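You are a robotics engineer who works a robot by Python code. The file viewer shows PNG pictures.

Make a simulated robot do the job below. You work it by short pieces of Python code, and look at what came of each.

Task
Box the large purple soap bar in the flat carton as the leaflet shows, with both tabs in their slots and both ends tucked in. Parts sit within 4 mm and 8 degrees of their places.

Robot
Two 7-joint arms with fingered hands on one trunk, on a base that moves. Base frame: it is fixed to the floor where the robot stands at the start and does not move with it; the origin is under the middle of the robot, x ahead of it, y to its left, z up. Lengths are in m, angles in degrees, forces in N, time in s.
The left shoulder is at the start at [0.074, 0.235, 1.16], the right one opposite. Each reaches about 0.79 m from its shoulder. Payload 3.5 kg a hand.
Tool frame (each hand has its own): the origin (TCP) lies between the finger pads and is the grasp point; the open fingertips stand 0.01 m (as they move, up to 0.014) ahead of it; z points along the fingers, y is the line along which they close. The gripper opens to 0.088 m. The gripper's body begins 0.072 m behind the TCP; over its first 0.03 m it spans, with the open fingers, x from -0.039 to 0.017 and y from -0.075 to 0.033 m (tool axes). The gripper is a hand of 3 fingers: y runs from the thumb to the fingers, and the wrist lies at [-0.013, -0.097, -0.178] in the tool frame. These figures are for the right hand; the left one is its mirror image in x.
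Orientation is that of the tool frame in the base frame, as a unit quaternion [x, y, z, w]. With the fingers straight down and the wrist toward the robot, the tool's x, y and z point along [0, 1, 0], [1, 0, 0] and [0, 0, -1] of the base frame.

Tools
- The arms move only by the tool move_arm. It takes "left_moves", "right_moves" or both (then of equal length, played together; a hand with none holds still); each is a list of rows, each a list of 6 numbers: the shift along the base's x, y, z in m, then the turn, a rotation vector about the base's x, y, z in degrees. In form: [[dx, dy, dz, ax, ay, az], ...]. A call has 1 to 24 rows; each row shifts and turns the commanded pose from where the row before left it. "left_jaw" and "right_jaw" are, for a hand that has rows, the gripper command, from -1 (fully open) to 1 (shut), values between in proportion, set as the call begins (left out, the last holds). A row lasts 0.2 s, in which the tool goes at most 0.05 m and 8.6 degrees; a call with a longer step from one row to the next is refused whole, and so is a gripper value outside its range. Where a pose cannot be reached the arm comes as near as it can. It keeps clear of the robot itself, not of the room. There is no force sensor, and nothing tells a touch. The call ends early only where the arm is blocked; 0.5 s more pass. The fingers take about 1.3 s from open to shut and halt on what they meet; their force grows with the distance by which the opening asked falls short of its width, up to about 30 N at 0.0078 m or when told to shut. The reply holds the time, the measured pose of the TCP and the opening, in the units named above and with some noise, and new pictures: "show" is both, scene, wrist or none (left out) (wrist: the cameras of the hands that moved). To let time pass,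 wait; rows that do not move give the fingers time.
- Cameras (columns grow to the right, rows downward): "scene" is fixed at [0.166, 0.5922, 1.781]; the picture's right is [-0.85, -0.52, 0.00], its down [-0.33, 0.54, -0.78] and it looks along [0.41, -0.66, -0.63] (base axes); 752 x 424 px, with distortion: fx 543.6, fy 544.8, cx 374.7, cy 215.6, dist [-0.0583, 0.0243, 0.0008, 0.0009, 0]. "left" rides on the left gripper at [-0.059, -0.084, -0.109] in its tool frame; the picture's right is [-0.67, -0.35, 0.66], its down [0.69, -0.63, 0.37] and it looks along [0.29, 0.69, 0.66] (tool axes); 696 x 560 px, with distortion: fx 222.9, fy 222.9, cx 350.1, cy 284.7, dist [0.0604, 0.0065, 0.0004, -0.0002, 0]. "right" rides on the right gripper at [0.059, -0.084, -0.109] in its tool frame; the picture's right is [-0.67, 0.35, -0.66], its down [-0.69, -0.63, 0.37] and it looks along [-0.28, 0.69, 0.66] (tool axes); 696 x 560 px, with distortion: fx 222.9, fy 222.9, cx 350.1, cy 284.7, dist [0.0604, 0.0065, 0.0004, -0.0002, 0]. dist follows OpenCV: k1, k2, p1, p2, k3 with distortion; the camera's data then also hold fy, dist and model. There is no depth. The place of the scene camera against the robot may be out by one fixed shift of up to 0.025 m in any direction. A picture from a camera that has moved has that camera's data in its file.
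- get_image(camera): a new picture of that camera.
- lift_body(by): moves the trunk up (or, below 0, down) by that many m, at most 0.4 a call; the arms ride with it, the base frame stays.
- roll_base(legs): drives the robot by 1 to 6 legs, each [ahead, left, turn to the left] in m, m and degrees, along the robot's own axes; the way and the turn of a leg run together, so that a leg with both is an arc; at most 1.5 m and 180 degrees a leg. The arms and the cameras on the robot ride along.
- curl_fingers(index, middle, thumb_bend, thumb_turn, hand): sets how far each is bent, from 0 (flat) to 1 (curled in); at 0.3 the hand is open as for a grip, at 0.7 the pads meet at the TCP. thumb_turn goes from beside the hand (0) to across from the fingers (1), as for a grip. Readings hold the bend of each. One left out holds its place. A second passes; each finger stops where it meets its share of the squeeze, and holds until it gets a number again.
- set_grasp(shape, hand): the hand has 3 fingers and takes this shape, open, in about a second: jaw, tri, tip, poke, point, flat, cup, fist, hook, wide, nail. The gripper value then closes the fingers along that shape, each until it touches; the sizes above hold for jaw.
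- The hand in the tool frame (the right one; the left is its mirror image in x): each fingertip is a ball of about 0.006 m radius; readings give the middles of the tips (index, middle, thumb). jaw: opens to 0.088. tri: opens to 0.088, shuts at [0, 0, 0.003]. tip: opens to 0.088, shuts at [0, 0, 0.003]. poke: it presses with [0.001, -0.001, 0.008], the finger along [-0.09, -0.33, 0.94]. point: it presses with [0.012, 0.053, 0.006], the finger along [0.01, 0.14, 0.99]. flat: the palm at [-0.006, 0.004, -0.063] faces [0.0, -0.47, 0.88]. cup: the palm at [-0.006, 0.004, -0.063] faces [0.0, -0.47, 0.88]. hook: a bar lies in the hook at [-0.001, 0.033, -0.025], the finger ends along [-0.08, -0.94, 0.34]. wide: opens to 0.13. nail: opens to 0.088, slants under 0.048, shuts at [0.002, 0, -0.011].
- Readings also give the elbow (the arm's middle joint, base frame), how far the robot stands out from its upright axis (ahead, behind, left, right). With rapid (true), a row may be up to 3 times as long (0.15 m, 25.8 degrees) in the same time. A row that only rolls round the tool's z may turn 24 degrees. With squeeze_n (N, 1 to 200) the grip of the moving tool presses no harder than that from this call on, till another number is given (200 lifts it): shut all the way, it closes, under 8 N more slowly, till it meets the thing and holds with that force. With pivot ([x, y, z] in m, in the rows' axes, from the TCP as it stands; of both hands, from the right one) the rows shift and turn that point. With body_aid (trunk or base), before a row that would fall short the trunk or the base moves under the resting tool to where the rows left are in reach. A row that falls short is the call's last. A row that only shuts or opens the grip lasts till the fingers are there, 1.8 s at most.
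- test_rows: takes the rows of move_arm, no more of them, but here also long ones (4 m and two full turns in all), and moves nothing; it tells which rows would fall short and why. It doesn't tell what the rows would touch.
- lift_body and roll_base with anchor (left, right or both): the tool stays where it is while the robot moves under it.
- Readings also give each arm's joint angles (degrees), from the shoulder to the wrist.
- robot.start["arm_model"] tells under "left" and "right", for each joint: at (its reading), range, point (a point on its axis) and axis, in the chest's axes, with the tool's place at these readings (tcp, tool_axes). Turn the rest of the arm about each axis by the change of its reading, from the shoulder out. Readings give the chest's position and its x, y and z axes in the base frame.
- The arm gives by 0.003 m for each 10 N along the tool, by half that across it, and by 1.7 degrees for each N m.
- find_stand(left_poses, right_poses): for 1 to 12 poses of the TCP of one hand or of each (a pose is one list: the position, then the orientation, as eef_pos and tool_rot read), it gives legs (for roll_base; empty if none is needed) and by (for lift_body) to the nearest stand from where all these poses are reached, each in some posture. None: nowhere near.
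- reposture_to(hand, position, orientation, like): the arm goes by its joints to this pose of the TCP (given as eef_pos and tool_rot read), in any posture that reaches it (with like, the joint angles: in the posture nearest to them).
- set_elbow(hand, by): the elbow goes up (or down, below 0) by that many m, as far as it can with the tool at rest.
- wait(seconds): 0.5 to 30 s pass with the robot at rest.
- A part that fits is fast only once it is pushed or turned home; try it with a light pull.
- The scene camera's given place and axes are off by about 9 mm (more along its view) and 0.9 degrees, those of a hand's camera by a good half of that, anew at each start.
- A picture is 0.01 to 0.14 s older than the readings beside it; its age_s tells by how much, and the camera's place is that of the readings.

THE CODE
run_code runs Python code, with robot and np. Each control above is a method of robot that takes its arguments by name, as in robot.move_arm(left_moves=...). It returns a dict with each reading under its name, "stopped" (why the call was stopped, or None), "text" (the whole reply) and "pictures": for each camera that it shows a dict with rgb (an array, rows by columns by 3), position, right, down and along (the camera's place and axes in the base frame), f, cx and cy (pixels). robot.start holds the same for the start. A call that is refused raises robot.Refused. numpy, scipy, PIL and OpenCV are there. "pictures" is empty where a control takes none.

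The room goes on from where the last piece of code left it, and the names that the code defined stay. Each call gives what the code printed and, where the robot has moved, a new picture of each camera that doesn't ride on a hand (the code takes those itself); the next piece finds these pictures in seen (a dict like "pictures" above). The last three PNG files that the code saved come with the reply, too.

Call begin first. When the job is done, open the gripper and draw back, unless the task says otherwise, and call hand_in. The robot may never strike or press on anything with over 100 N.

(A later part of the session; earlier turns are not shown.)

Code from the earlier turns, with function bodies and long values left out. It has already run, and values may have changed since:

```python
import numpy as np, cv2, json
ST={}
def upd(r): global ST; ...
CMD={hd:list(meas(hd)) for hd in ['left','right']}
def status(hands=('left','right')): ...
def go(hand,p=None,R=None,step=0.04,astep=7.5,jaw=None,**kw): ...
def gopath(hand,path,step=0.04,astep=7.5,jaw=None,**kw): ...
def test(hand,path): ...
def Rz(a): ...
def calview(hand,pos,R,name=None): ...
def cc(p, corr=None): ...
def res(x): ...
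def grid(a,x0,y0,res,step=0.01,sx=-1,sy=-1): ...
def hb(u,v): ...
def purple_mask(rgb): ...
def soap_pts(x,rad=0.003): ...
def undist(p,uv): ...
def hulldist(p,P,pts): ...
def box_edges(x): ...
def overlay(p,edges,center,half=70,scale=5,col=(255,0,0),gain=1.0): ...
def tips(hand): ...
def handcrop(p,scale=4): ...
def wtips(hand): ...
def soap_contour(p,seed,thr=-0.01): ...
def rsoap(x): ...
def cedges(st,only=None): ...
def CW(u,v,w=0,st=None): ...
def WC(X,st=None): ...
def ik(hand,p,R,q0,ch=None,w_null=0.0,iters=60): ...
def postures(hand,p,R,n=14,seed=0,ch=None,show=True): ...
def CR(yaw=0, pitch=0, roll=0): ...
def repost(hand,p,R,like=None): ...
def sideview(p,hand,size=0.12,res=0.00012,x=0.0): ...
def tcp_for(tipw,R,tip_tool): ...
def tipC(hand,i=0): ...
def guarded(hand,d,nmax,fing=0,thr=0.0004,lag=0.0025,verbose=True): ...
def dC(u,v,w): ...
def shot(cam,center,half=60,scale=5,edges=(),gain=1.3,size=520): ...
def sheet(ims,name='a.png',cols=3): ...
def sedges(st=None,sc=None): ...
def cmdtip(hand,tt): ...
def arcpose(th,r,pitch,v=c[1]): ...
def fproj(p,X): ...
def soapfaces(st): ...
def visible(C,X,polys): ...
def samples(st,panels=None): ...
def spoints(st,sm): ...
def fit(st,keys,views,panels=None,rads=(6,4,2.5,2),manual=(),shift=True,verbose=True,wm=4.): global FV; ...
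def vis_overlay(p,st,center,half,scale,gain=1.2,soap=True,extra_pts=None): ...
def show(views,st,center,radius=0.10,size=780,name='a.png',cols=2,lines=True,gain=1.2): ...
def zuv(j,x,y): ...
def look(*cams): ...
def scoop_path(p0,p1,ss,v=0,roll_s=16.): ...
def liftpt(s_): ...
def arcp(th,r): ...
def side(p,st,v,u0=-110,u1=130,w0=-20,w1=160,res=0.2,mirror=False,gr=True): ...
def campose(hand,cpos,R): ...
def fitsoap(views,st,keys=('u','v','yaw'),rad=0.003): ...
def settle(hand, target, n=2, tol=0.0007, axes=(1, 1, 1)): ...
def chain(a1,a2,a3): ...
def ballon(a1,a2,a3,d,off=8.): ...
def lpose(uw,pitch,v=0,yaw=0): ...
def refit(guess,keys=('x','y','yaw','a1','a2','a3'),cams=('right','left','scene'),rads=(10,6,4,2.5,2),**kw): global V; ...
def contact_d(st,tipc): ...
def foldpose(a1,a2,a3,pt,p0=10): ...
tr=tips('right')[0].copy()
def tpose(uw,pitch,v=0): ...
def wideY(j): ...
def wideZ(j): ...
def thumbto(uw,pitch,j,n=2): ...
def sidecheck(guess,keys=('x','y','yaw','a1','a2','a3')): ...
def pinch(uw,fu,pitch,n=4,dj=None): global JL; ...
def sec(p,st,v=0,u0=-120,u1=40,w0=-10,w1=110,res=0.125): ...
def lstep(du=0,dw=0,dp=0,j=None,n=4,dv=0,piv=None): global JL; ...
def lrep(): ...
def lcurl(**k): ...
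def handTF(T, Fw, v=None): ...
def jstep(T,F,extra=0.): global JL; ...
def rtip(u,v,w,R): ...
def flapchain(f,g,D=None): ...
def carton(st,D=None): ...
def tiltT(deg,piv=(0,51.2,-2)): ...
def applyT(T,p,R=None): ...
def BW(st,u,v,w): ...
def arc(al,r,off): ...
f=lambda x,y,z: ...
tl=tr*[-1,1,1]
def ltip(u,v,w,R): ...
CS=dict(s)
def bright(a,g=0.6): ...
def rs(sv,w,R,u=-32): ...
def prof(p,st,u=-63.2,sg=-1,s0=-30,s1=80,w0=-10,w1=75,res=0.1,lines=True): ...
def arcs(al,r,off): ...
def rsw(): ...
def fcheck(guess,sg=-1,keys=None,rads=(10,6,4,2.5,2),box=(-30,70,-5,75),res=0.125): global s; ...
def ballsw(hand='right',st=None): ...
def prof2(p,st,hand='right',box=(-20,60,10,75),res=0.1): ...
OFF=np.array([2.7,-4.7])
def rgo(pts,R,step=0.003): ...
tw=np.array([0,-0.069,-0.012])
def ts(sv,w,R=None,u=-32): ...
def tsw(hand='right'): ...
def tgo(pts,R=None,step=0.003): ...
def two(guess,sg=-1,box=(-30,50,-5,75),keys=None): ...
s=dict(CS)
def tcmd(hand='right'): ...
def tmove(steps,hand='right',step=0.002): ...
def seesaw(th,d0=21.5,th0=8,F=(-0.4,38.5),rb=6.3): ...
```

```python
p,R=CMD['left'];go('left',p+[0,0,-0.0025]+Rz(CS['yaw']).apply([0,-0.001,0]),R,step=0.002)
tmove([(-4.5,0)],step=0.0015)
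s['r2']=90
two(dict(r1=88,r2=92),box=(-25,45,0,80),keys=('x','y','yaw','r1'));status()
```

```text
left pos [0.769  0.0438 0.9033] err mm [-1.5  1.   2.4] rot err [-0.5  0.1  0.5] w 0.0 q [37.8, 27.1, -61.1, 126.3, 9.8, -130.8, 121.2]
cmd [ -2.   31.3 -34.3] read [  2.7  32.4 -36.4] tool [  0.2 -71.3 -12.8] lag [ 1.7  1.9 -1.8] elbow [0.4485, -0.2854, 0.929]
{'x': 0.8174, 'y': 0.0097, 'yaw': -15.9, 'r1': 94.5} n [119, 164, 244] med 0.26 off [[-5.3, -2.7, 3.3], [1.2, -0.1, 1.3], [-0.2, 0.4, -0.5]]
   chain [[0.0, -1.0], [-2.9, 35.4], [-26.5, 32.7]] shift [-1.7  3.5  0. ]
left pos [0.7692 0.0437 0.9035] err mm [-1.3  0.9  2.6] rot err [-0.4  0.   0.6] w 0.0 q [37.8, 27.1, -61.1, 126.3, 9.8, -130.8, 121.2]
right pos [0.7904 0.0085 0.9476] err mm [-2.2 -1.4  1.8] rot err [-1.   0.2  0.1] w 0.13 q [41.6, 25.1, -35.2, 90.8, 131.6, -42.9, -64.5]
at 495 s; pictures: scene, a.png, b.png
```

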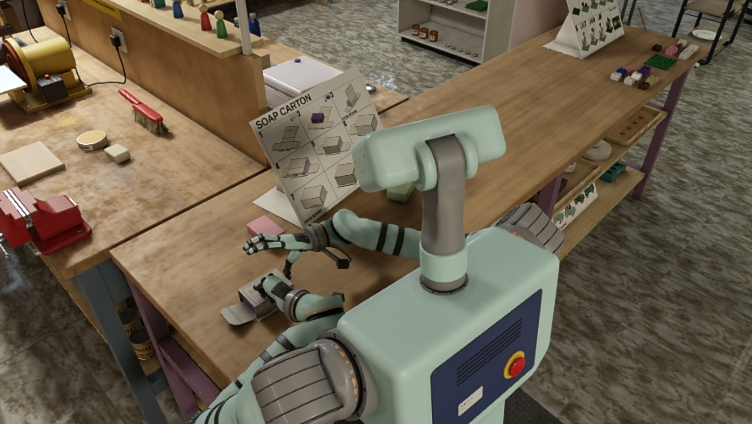

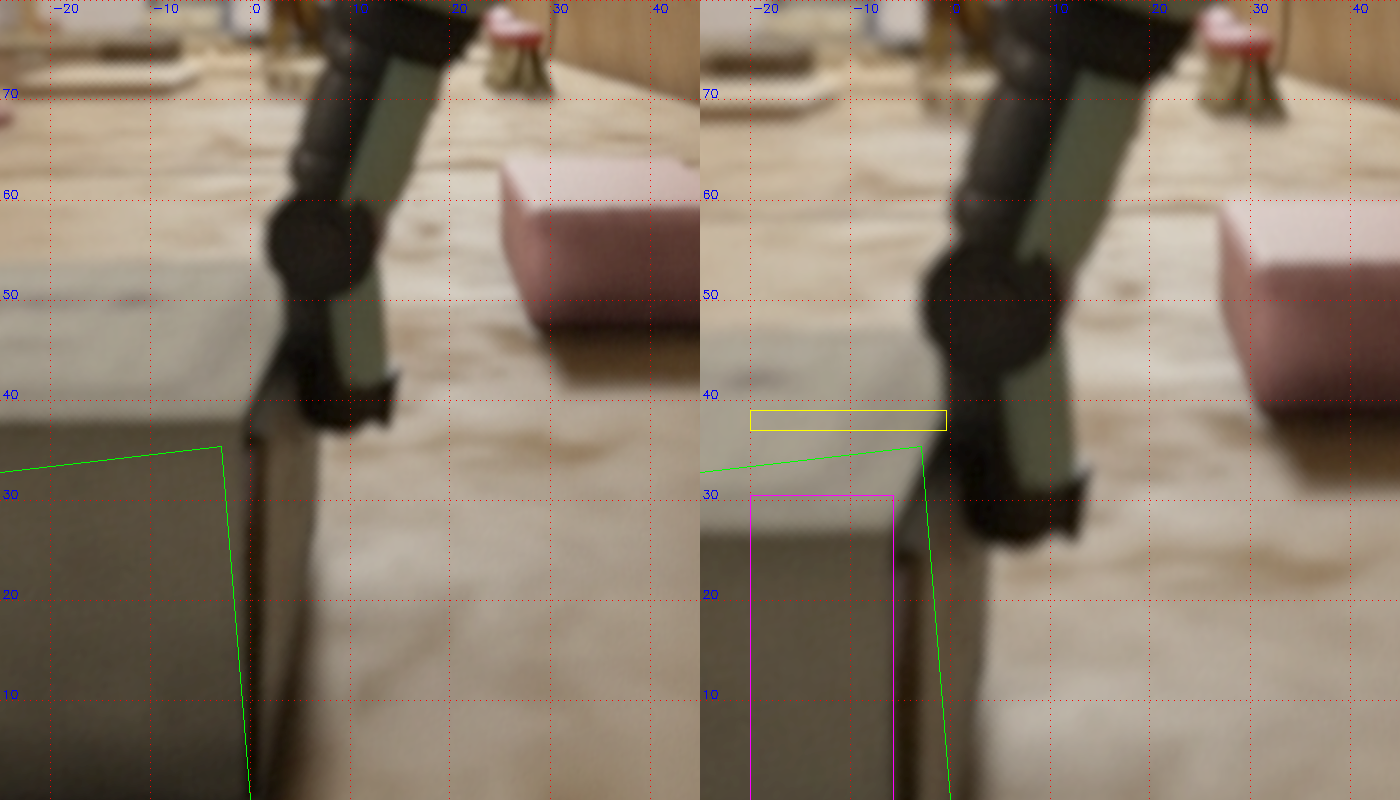

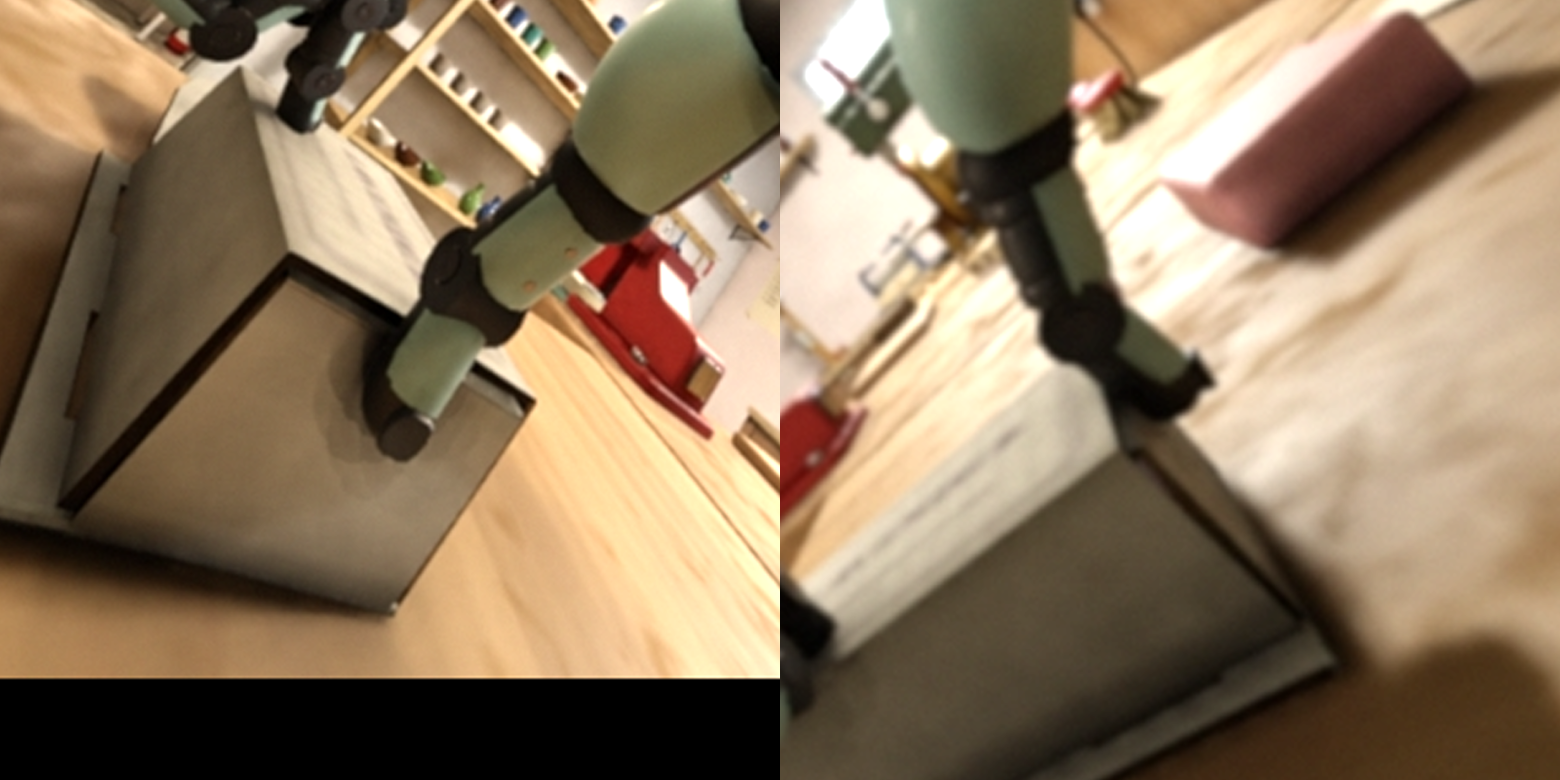

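```python
tmove([(6,0),(14,0)],step=0.003)
upd(robot.wait(seconds=1.5))
two(dict(r1=87,r2=92),box=(-25,45,-5,60),keys=('x','y','yaw','r1'));status()
```

```text
cmd [ 18.   31.3 -34.3] read [ 20.1  30.8 -34.8] tool [  0.2 -71.3 -12.8] lag [-0.  -0.1 -0.6] elbow [0.4371, -0.2946, 0.9236]
{'x': 0.8179, 'y': 0.0089, 'yaw': -15.9, 'r1': 93.7} n [146, 205, 247] med 0.25 off [[-3.6, 0.5, 1.0], [2.1, -1.1, 1.2], [-0.1, -0.0, -0.0]]
   chain [[0.0, -1.0], [-2.3, 35.4], [-26.0, 33.1]] shift [-1.   2.8  0. ]
left pos [0.7702 0.0438 0.9048] err mm [-0.3  1.   3.9] rot err [-0.5  0.   0.4] w 0.0 q [37.9, 27.0, -61.1, 126.3, 9.8, -130.8, 121.2]
right pos [ 0.787  -0.0091  0.9464] err mm [0.1 0.2 0.6] rot err [-0.4  0.1 -0.1] w 0.13 q [39.8, 26.3, -33.1, 91.3, 133.9, -45.4, -65.0]
at 499 s; pictures: scene, a.png, b.png
```

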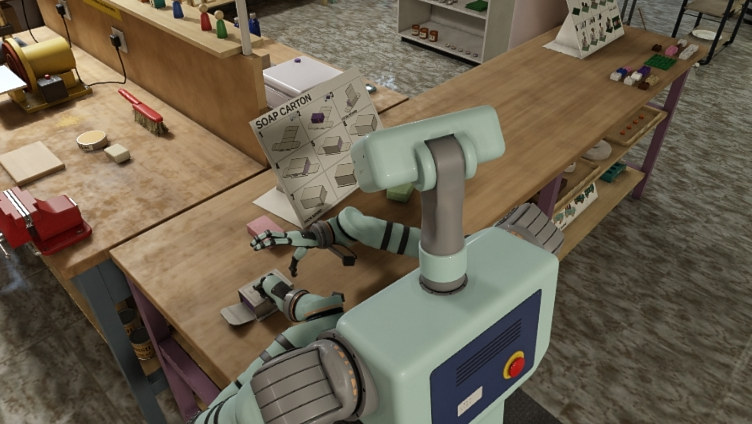

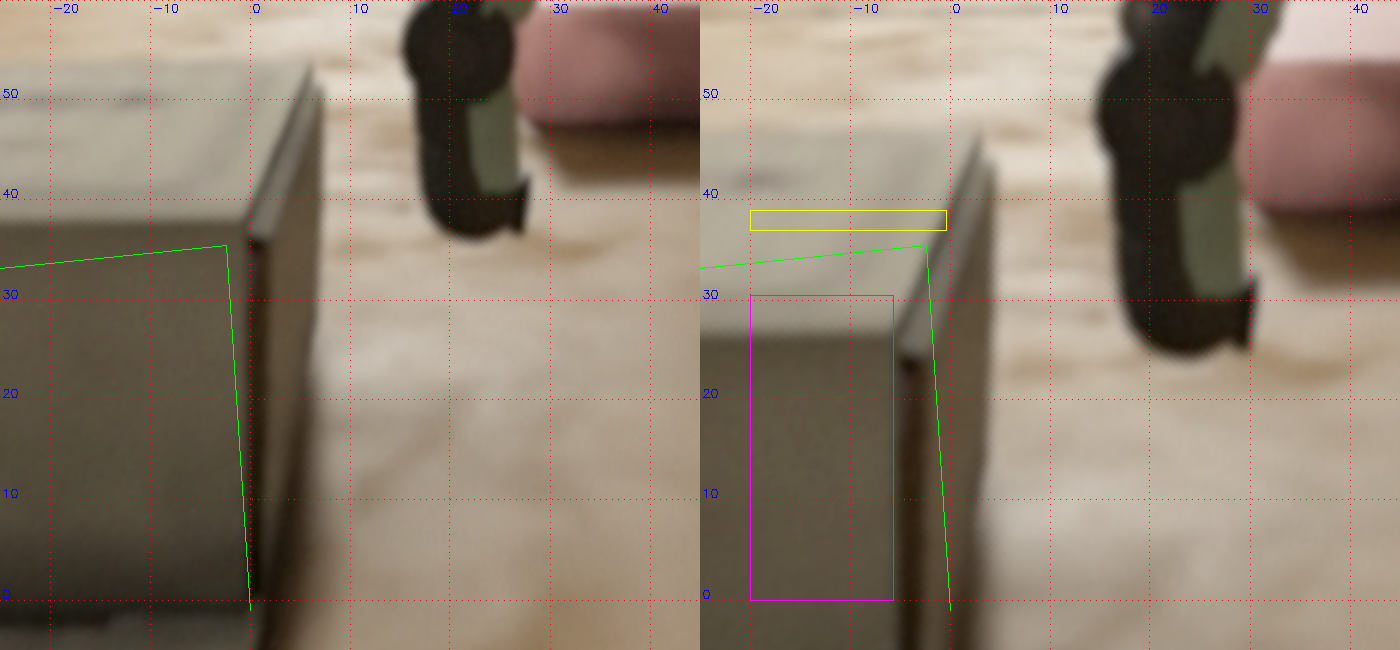

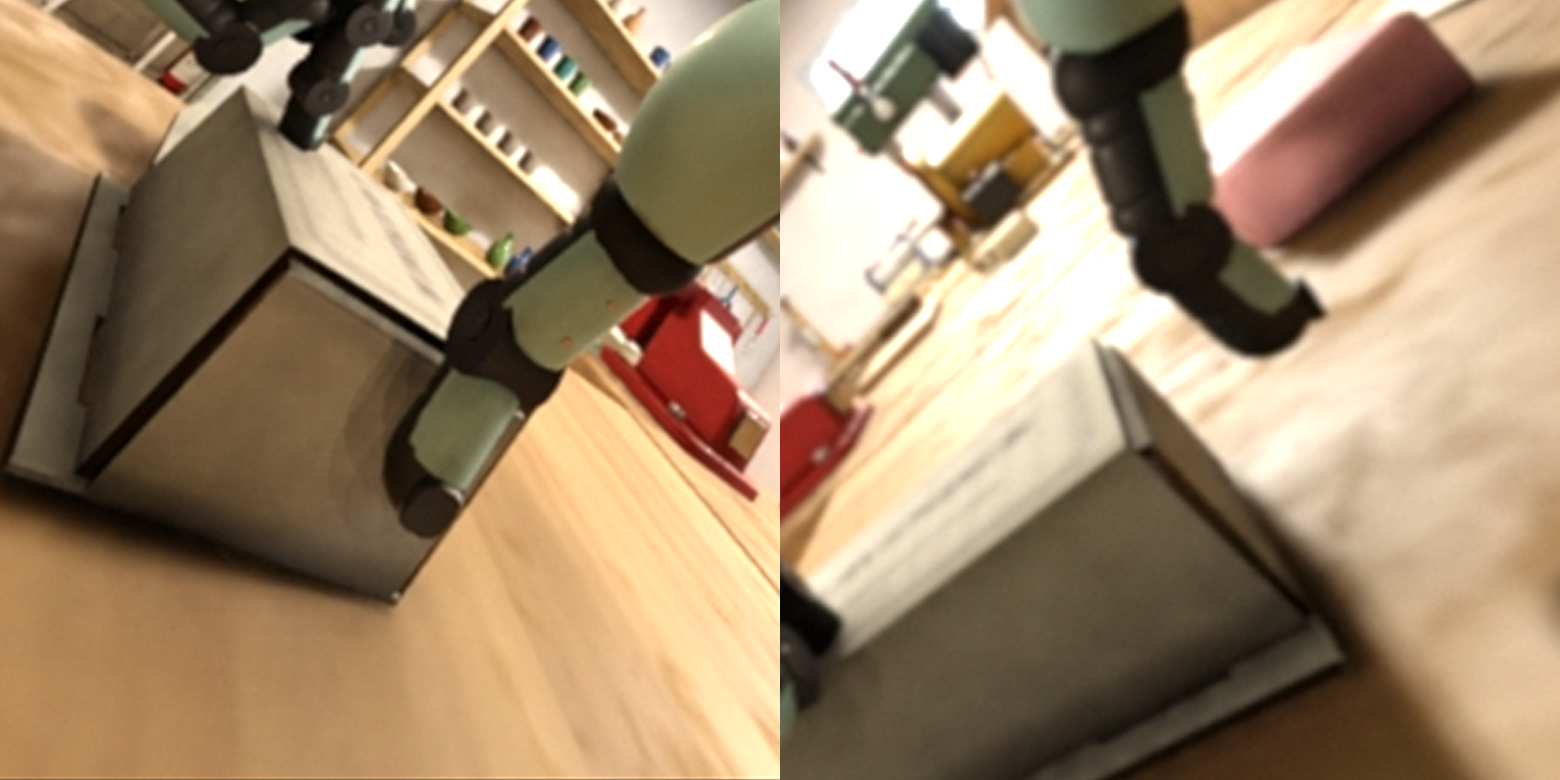

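```python
CS.update(x=s['x'],y=s['y'],yaw=s['yaw'],r1=88.5,r2=92);s.update(r1=88.5,r2=92)
print(CS,tr,tl,tw,OFF)
print({k:v for k,v in ST.items() if 'chest' in k or 'elbow' in k or 'trunk' in k or 'body' in k})
```

```text
{'x': 0.8178566967303895, 'y': 0.008869116167047027, 'z': 0.8623, 'yaw': -15.873126256486017, 'a1': 90.3, 'a2': 91, 'a3': 88, 'l1': 16.75761211064513, 'l2': 8.396697538887985, 'r1': 88.5, 'r2': 92} [ 0.002  -0.0009  0.0019] [-0.002  -0.0009  0.0019] [ 0.    -0.069 -0.012] [ 2.7 -4.7]
{'left_elbow': [0.636, 0.3421, 0.9116], 'right_elbow': [0.4371, -0.2946, 0.9236], 'trunk travel left (down, up)': [-0.226, 0.229], 'chest position': [0.3237, 0.0966, 1.1488], 'chest axes': [[0.9387, -0.3152, -0.1399], [0.3183, 0.948, 0.0], [0.1326, -0.0445, 0.9902]]}
at 499 s; pictures: none, as the robot has not moved
```

```python
tmove([(25,10),(10,50)],step=0.015)
p,R=CMD['left'];gopath('left',[(p+[0,0,0.006],R),(p+[0,0,0.012],R)],step=0.002)
p,R=CMD['left'];go('left',p+[0,0,0.04],R,step=0.015)
RRp=CR(-12,-38);L4=CR(-80,-58);twl=np.array([0,-0.069,-0.012])
def tsl(sv,w,R=None,u=-32): R=R or L4;return (tcp_for(CW(u,51.2+sv,w),R,twl),R)
print(test('right',[rtip(-54,-22,80,RRp),rtip(-54,-22,38,RRp)])['text'])
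print(test('left',[ltip(-54,60,130,CR(-30,-45)),tsl(70,70),tsl(66,16),tsl(0,57),tsl(3,31)])['text'])
s=refit(CS,('x','y','yaw','l1','l2'))
show(FV,s,CW(-35,0,20),radius=0.11,name='b.png',lines=False,gain=1.3)
```

```text
cmd [ 55.6  91.3 -33.8] read [ 57.3  92.  -35.5] tool [  0.2 -71.3 -12.8] lag [ 1.  -0.5 -1.8] elbow [0.438, -0.3352, 0.9562]
left pos [0.7698 0.0424 0.9123] err mm [-0.7 -0.4 -0.6] rot err [-0.4  0.4  0.4] w 0.0 q [37.8, 26.3, -59.7, 127.3, 10.8, -131.7, 119.6]
left pos [0.7715 0.0415 0.9514] err mm [ 1.  -1.3 -1.5] rot err [-0.2  0.4  0.4] w 0.0 q [39.3, 23.7, -54.4, 131.1, 15.6, -136.8, 115.2]
right hand would fall short: row 1, 2 (row 1: the arm would meet the other arm; short by 0.029 m and 34.0 degrees; the last pose is in reach with the trunk moved by 0.05 m; with body_aid the robot looks for a place from which the rows are in reach)
right fingertips at the last pose, as now bent (base frame): [[0.804, -0.016, 0.956], [0.798, -0.029, 0.955], [0.702, 0.032, 0.871]]
every row is in reach
left fingertips at the last pose, as now bent (base frame): [[0.795, 0.021, 0.943], [0.808, 0.056, 0.962], [0.795, 0.054, 0.96]]
{'x': 0.817, 'y': 0.0079, 'yaw': -15.6, 'l1': 17.8, 'l2': 0.6} n [161, 246, 207] med 0.26 off [[-2.3, 1.9, 1.8], [2.1, -0.7, 1.6], [-0.0, 0.1, -0.1]]
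at 504 s; pictures: scene, b.png
```

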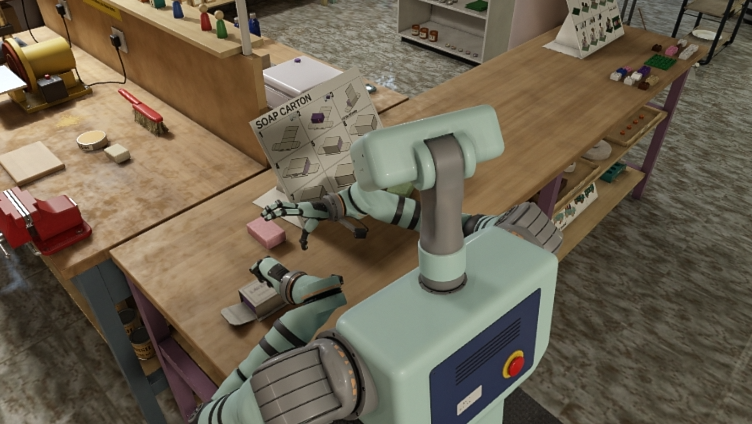

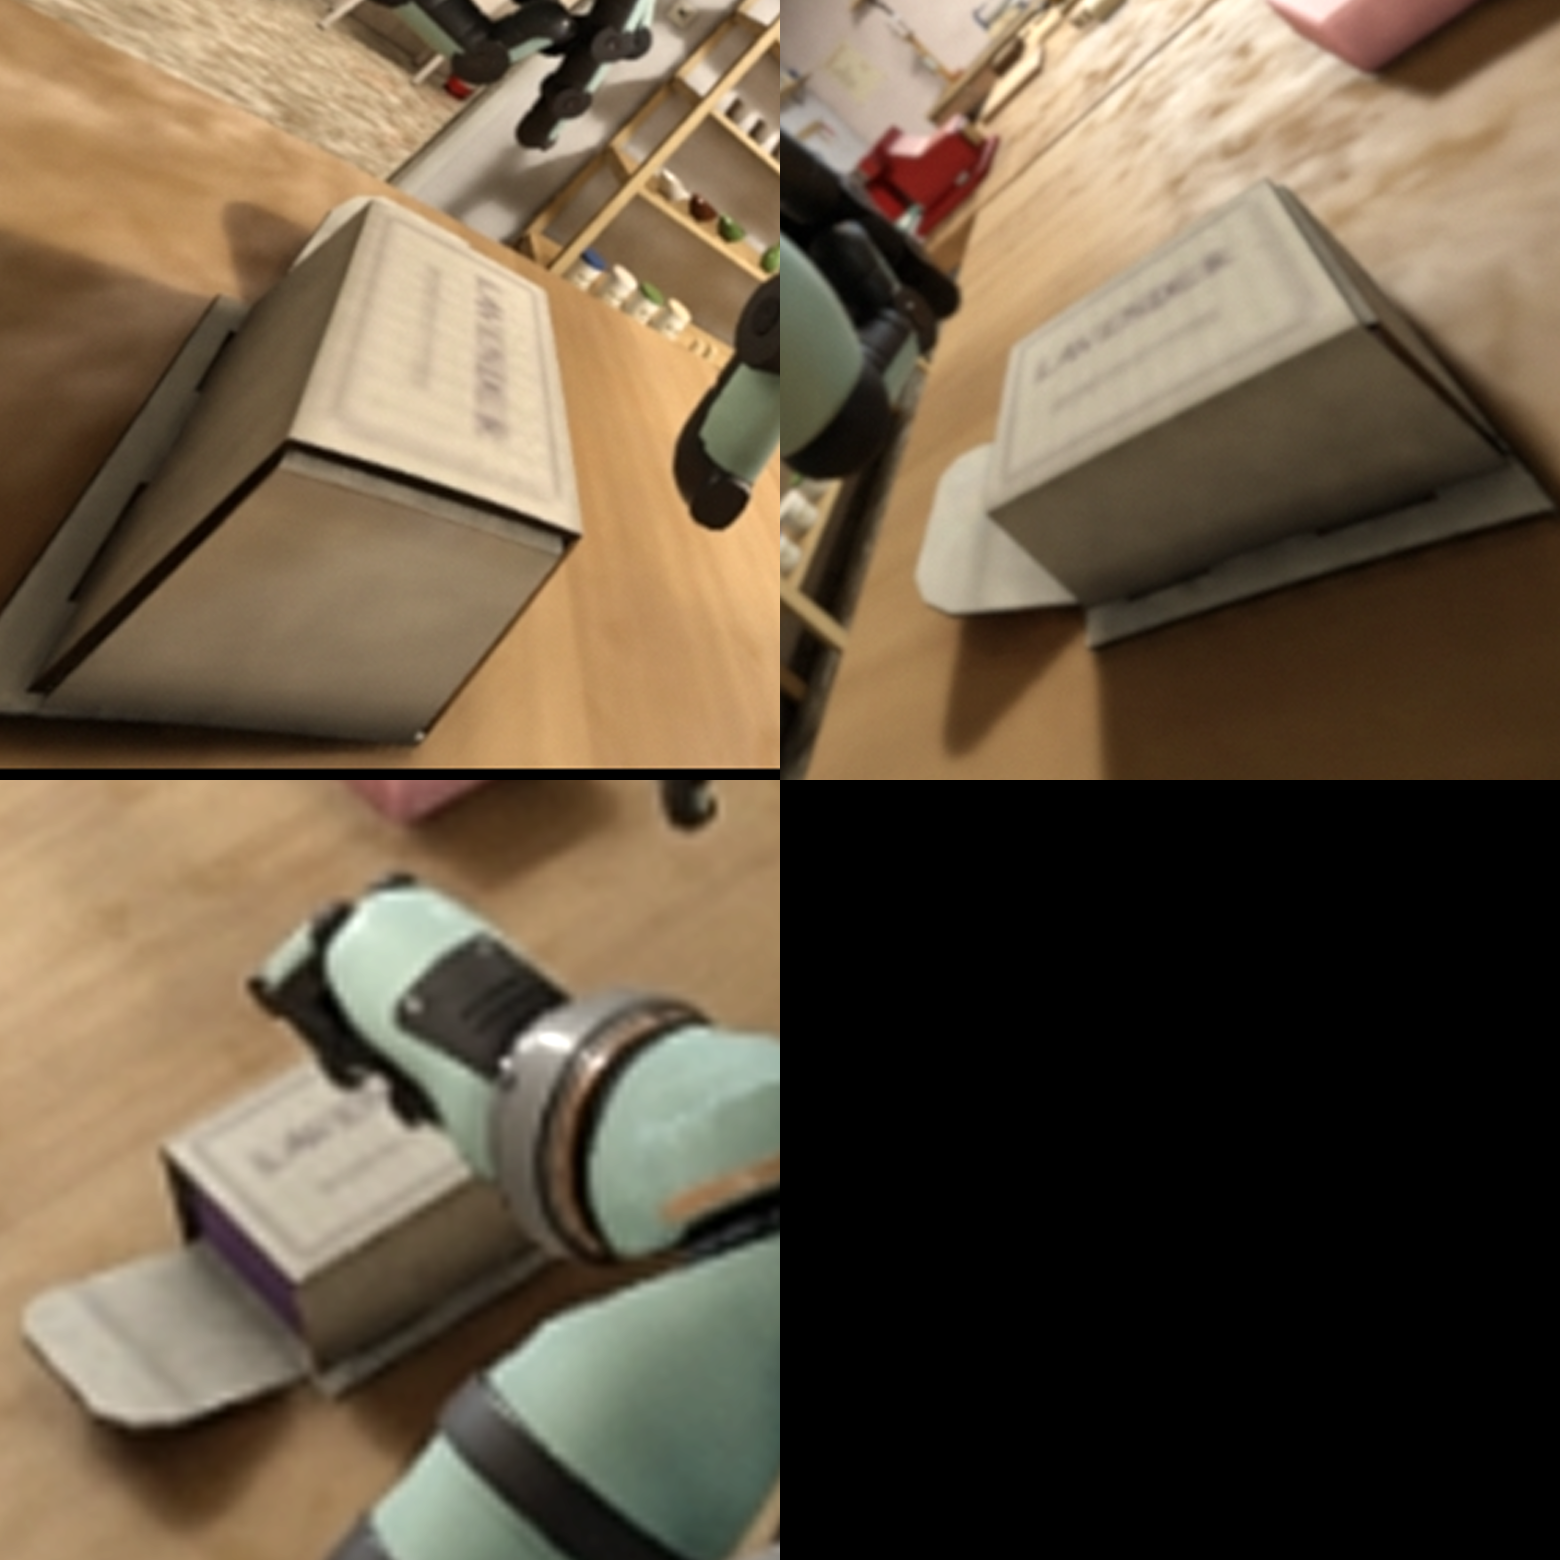

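```python
CS.update(x=s['x'],y=s['y'],yaw=s['yaw'],l1=s['l1'],l2=s['l2'])
RRp=CR(-12,-38);L4=CR(-80,-58);L2=CR(-80,-42)
def ls(sv,w,R,u=-32): return ltip(u,51.2+sv,w,R)
gopath('left',[ltip(-54,60,130,CR(-30,-42)),ls(85,90,L2)],step=0.03,astep=6)
print(ST['left_elbow'])
print(test('right',[rtip(-60,-80,140,CR(40,-45)),rtip(-54,-22,90,RRp),rtip(-54,-22,38,RRp)])['text'])
```

```text
left pos [0.8245 0.1473 0.9544] err mm [-0.3 -0.8  0.1] rot err [0.1 0.3 0.4] w 0.0 q [57.5, 82.4, -70.1, 100.6, -9.3, 51.1, 54.4]
[0.6658, 0.5203, 1.1405]
every row is in reach
right fingertips at the last pose, as now bent (base frame): [[0.803, -0.017, 0.956], [0.797, -0.03, 0.955], [0.701, 0.03, 0.871]]
at 508 s; pictures: scene
```

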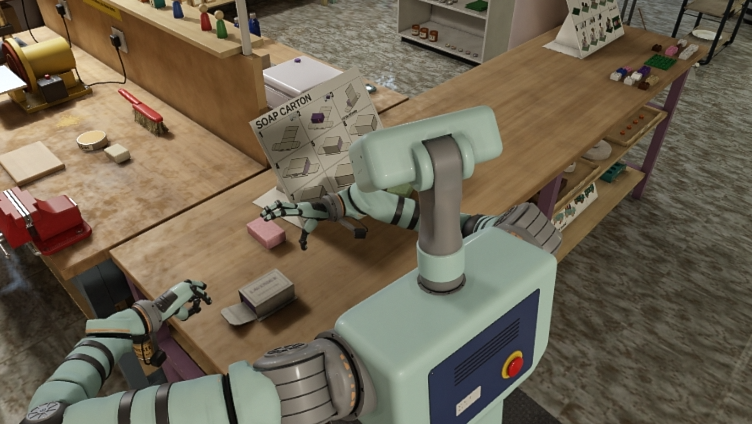

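```python
upd(robot.set_grasp(shape='poke',hand='right'))
gopath('right',[rtip(-60,-80,140,CR(40,-45)),rtip(-54,-22,90,RRp)],step=0.03,astep=6,squeeze_n=200)
print(ST['right_elbow'],tips('right'))
go('right',*rtip(-54,-22,58,RRp),step=0.015)
print(ST['right_elbow'])
s=refit(CS,('x','y','yaw','l1','l2'))
show(FV,s,CW(-35,20,20),radius=0.11,name='b.png',lines=False,gain=1.3)
```

```text
right pos [0.7594 0.0012 0.9556] err mm [1.6 1.6 1.2] rot err [-0.   0.4  0.1] w 0.0001 q [103.5, 14.3, -100.0, 112.5, 141.9, 153.8, -115.3]
[0.6052, -0.1748, 1.171] [[ 0.0022 -0.0006  0.0025]
 [-0.0077 -0.0033 -0.0396]
 [ 0.0049 -0.0031 -0.0342]]
right pos [0.7577 0.0021 0.9219] err mm [-0.1  2.5 -0.5] rot err [-0.   0.4  0.1] w 0.0001 q [99.6, 12.1, -102.9, 109.7, 139.2, 152.7, -113.0]
[0.6076, -0.1757, 1.1464]
{'x': 0.8182, 'y': 0.0093, 'yaw': -15.2, 'l1': 16.8, 'l2': 8.9} n [159, 189, 235] med 0.24 off [[0.1, -0.1, 0.7], [-1.5, -0.3, 2.4], [0.2, 0.4, 0.0]]
at 515 s; pictures: scene, b.png
```

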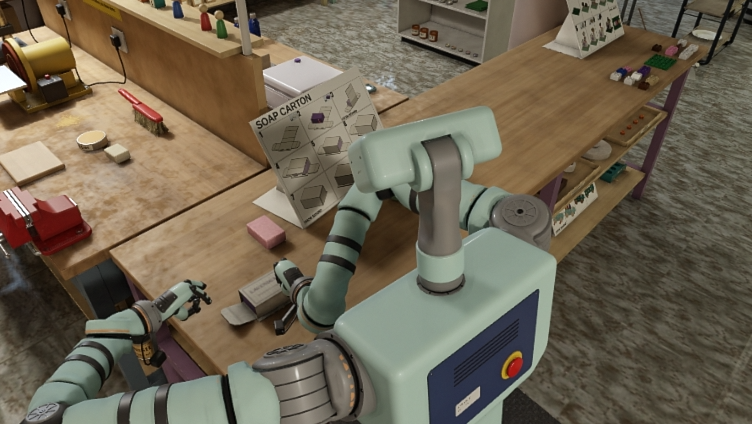

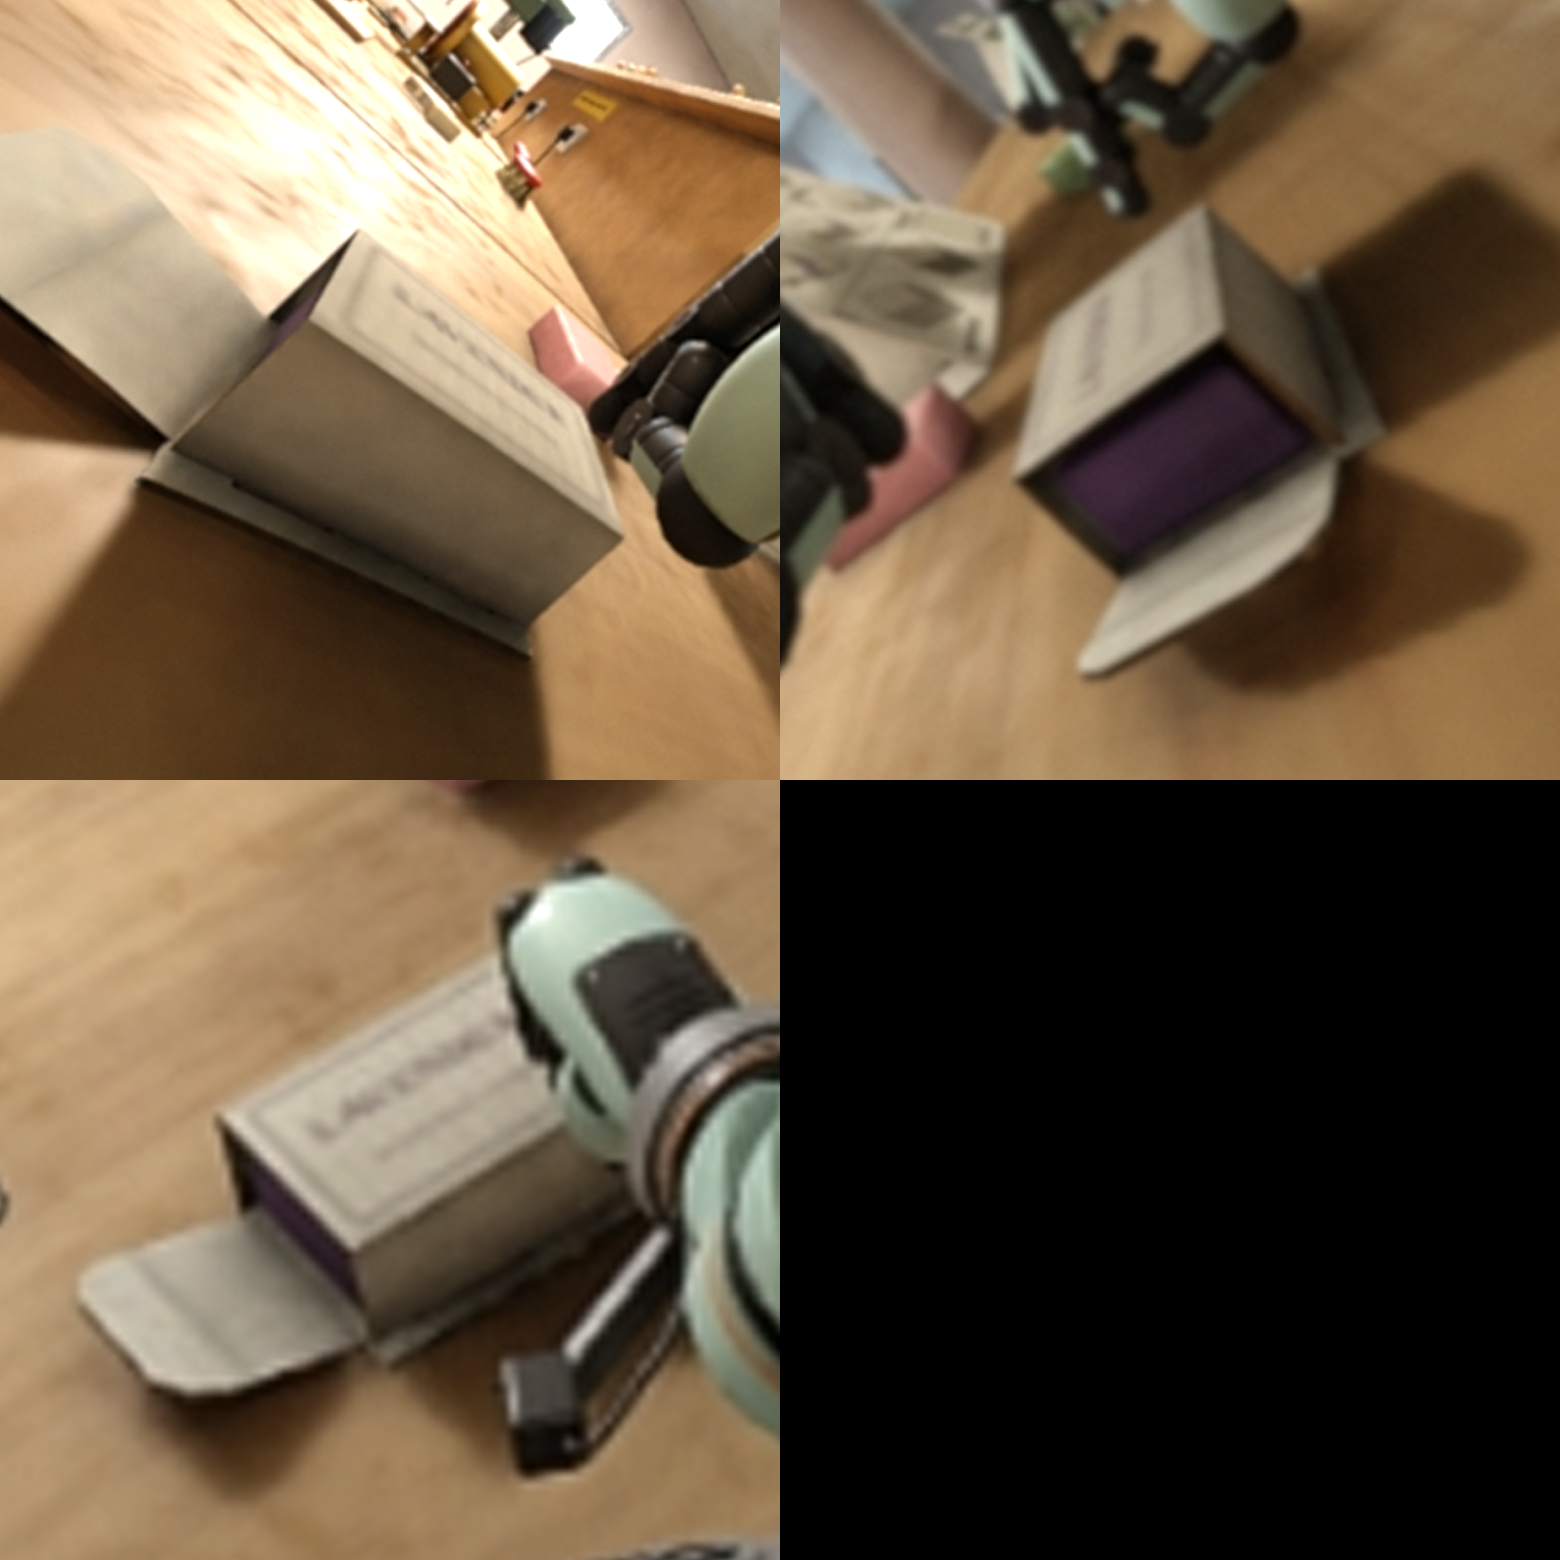

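```python
CS.update(x=s['x'],y=s['y'],yaw=s['yaw'],l1=s['l1'],l2=s['l2'])
RRp=CR(-12,-38);L4=CR(-80,-58);L2=CR(-80,-42)
gopath('right',[rtip(-54,-22,48,RRp),rtip(-54,-22,40,RRp)],step=0.003)
print(np.round(WC(wtips('right')[0]),1),tips('right')[0])
gopath('left',[ls(80,45,L2),ls(*arcs(20,72,11),L2)],step=0.01)
def lsw():
    q=WC(wtips('left')[0]);return np.round([q[1]-51.2,q[2],q[0]],1)
print(lsw(),arcs(20,72,11),ST['left_elbow'])
two(dict(l1=17,l2=8),sg=1,box=(-10,85,-8,65))
```

```text
right pos [0.7583 0.003  0.9063] err mm [-0.7  2.3  1.9] rot err [-0.1  0.4 -0.2] w 0.0001 q [97.1, 11.0, -104.0, 107.5, 137.9, 151.4, -112.0]
[-54.2 -20.8  41.1] [ 0.0014 -0.0004  0.0033]
left pos [0.8212 0.136  0.8766] err mm [-0.4 -0.4 -1. ] rot err [-0.1  0.4  0.1] w 0.0 q [51.2, 73.1, -70.7, 93.1, -10.4, 51.2, 46.4]
[ 69.8  12.7 -31.8] (np.float64(71.42009027316777), np.float64(13.288831490803156)) [0.6759, 0.5033, 1.0885]
{'x': 0.818, 'y': 0.0084, 'yaw': -15.4, 'l1': 16.1, 'l2': 9.7} n [151, 163, 224] med 0.26 off [[-0.2, 0.0, 2.4], [0.0, -0.0, 0.2], [0.1, 0.0, 0.1]]
   chain [[0.0, -1.0], [35.1, 9.1], [56.5, 19.5]] shift [ 0.1 -0.9  0. ]
at 519 s; pictures: scene, a.png, b.png
```

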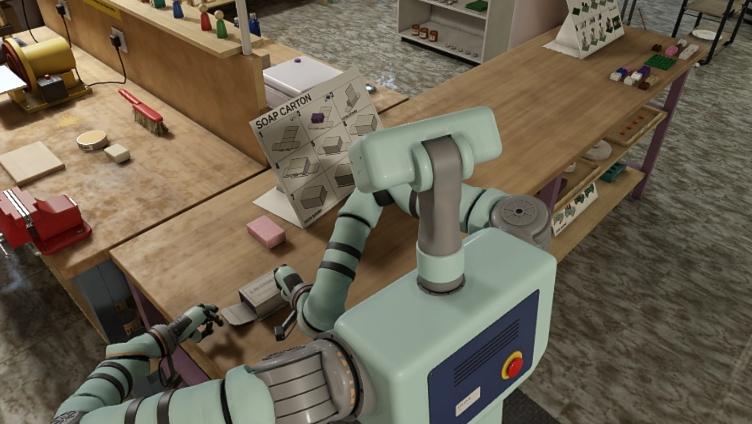

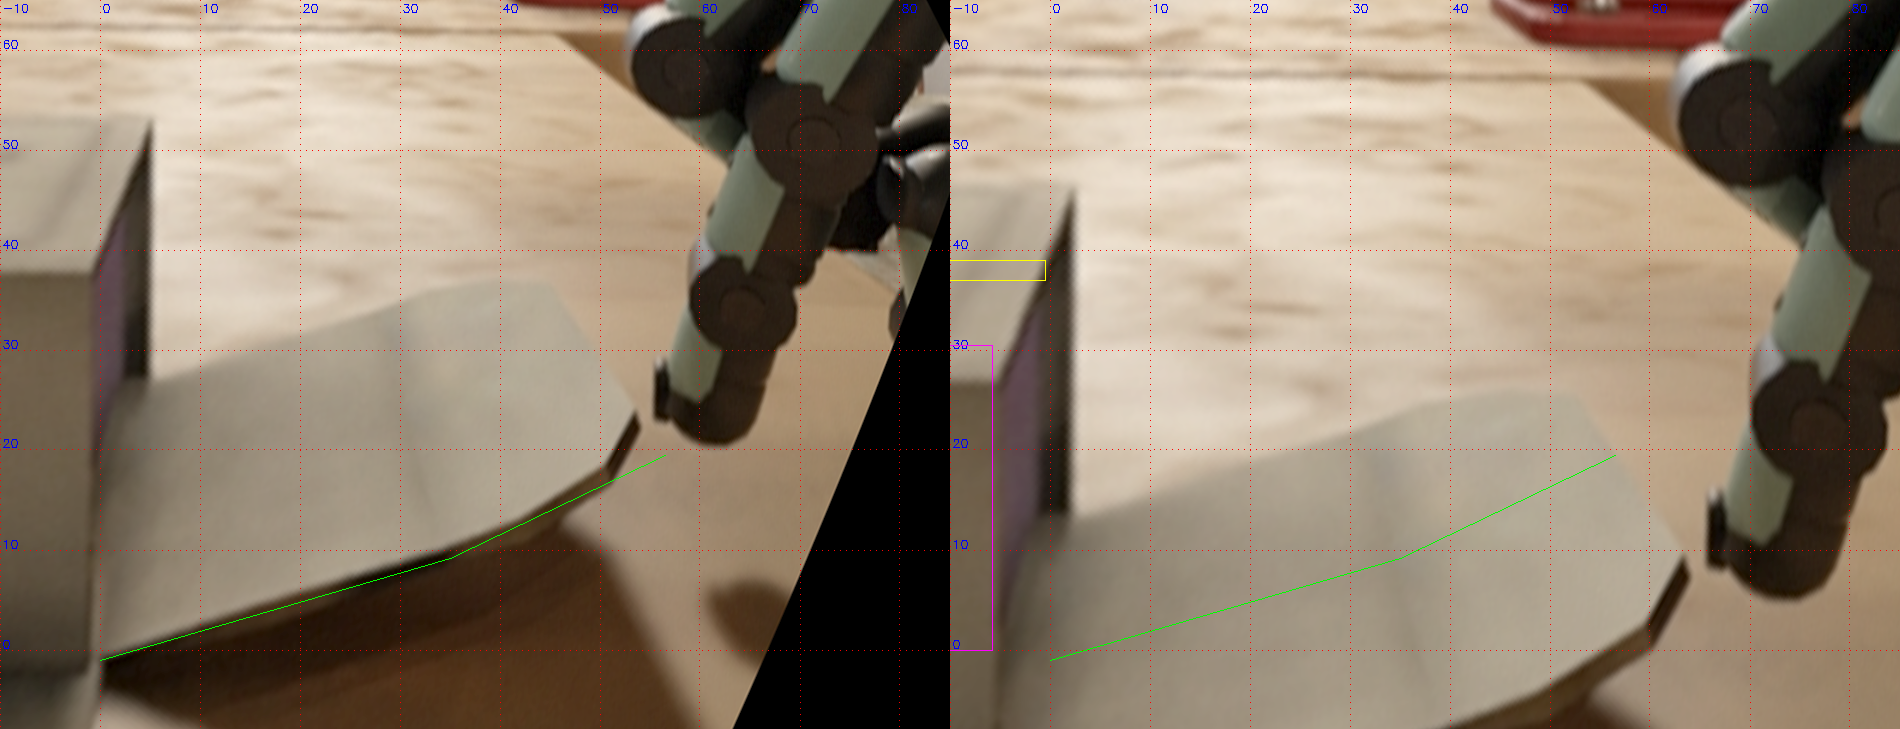

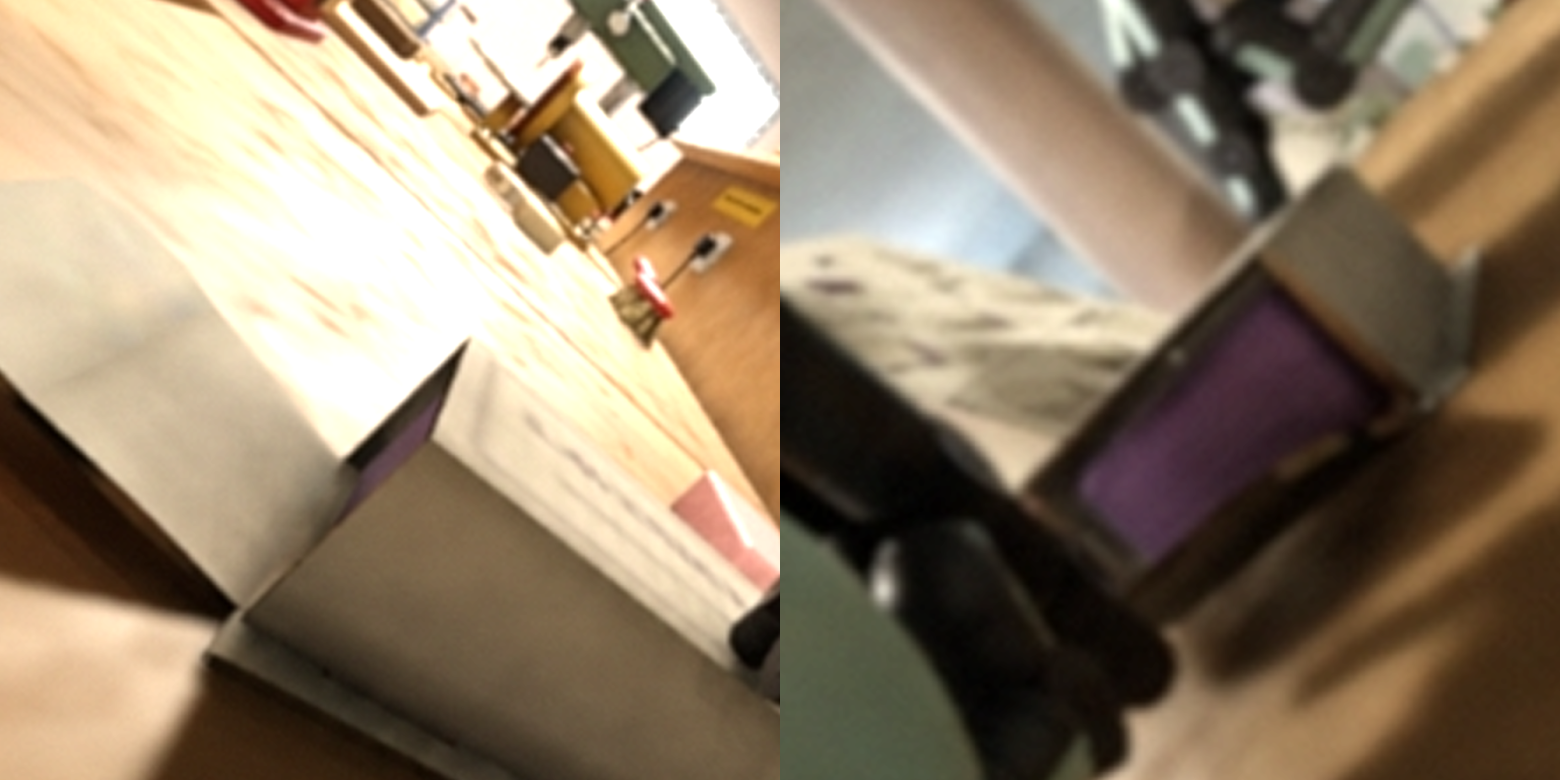

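```python
OFFL=np.array([-1,2.])
def lgo(pts,R,step=0.003):
    gopath('left',[ls(*(np.array(q)+OFFL),R) for q in pts],step=step,astep=2,quiet=True)
    print('read',lsw(),'want',np.round(pts[-1],1),'tool',np.round(np.array(tips('left')[0])*1000,1),'elbow',ST['left_elbow'])
lgo([arcs(20,66,11),arcs(20,61.5,11),arcs(30,60,11),arcs(42,57.5,10.5)],L2)
two(dict(l1=36,l2=12),sg=1,box=(-10,85,-8,65))
```

```text
read [ 51.5  29.3 -32.6] want [49.8 29.7] tool [-2.3 -3.9  1. ] elbow [0.6786, 0.4988, 1.0952]
{'x': 0.8191, 'y': 0.0071, 'yaw': -15.4, 'l1': 35.6, 'l2': 8.7} n [178, 116, 228] med 0.25 off [[0.2, 0.0, 2.3], [-0.8, -0.2, 1.4], [0.2, 0.1, 0.1]]
   chain [[0.0, -1.0], [29.7, 20.3], [46.7, 36.9]] shift [ 1.5 -1.9  0. ]
at 522 s; pictures: scene, a.png, b.png
```

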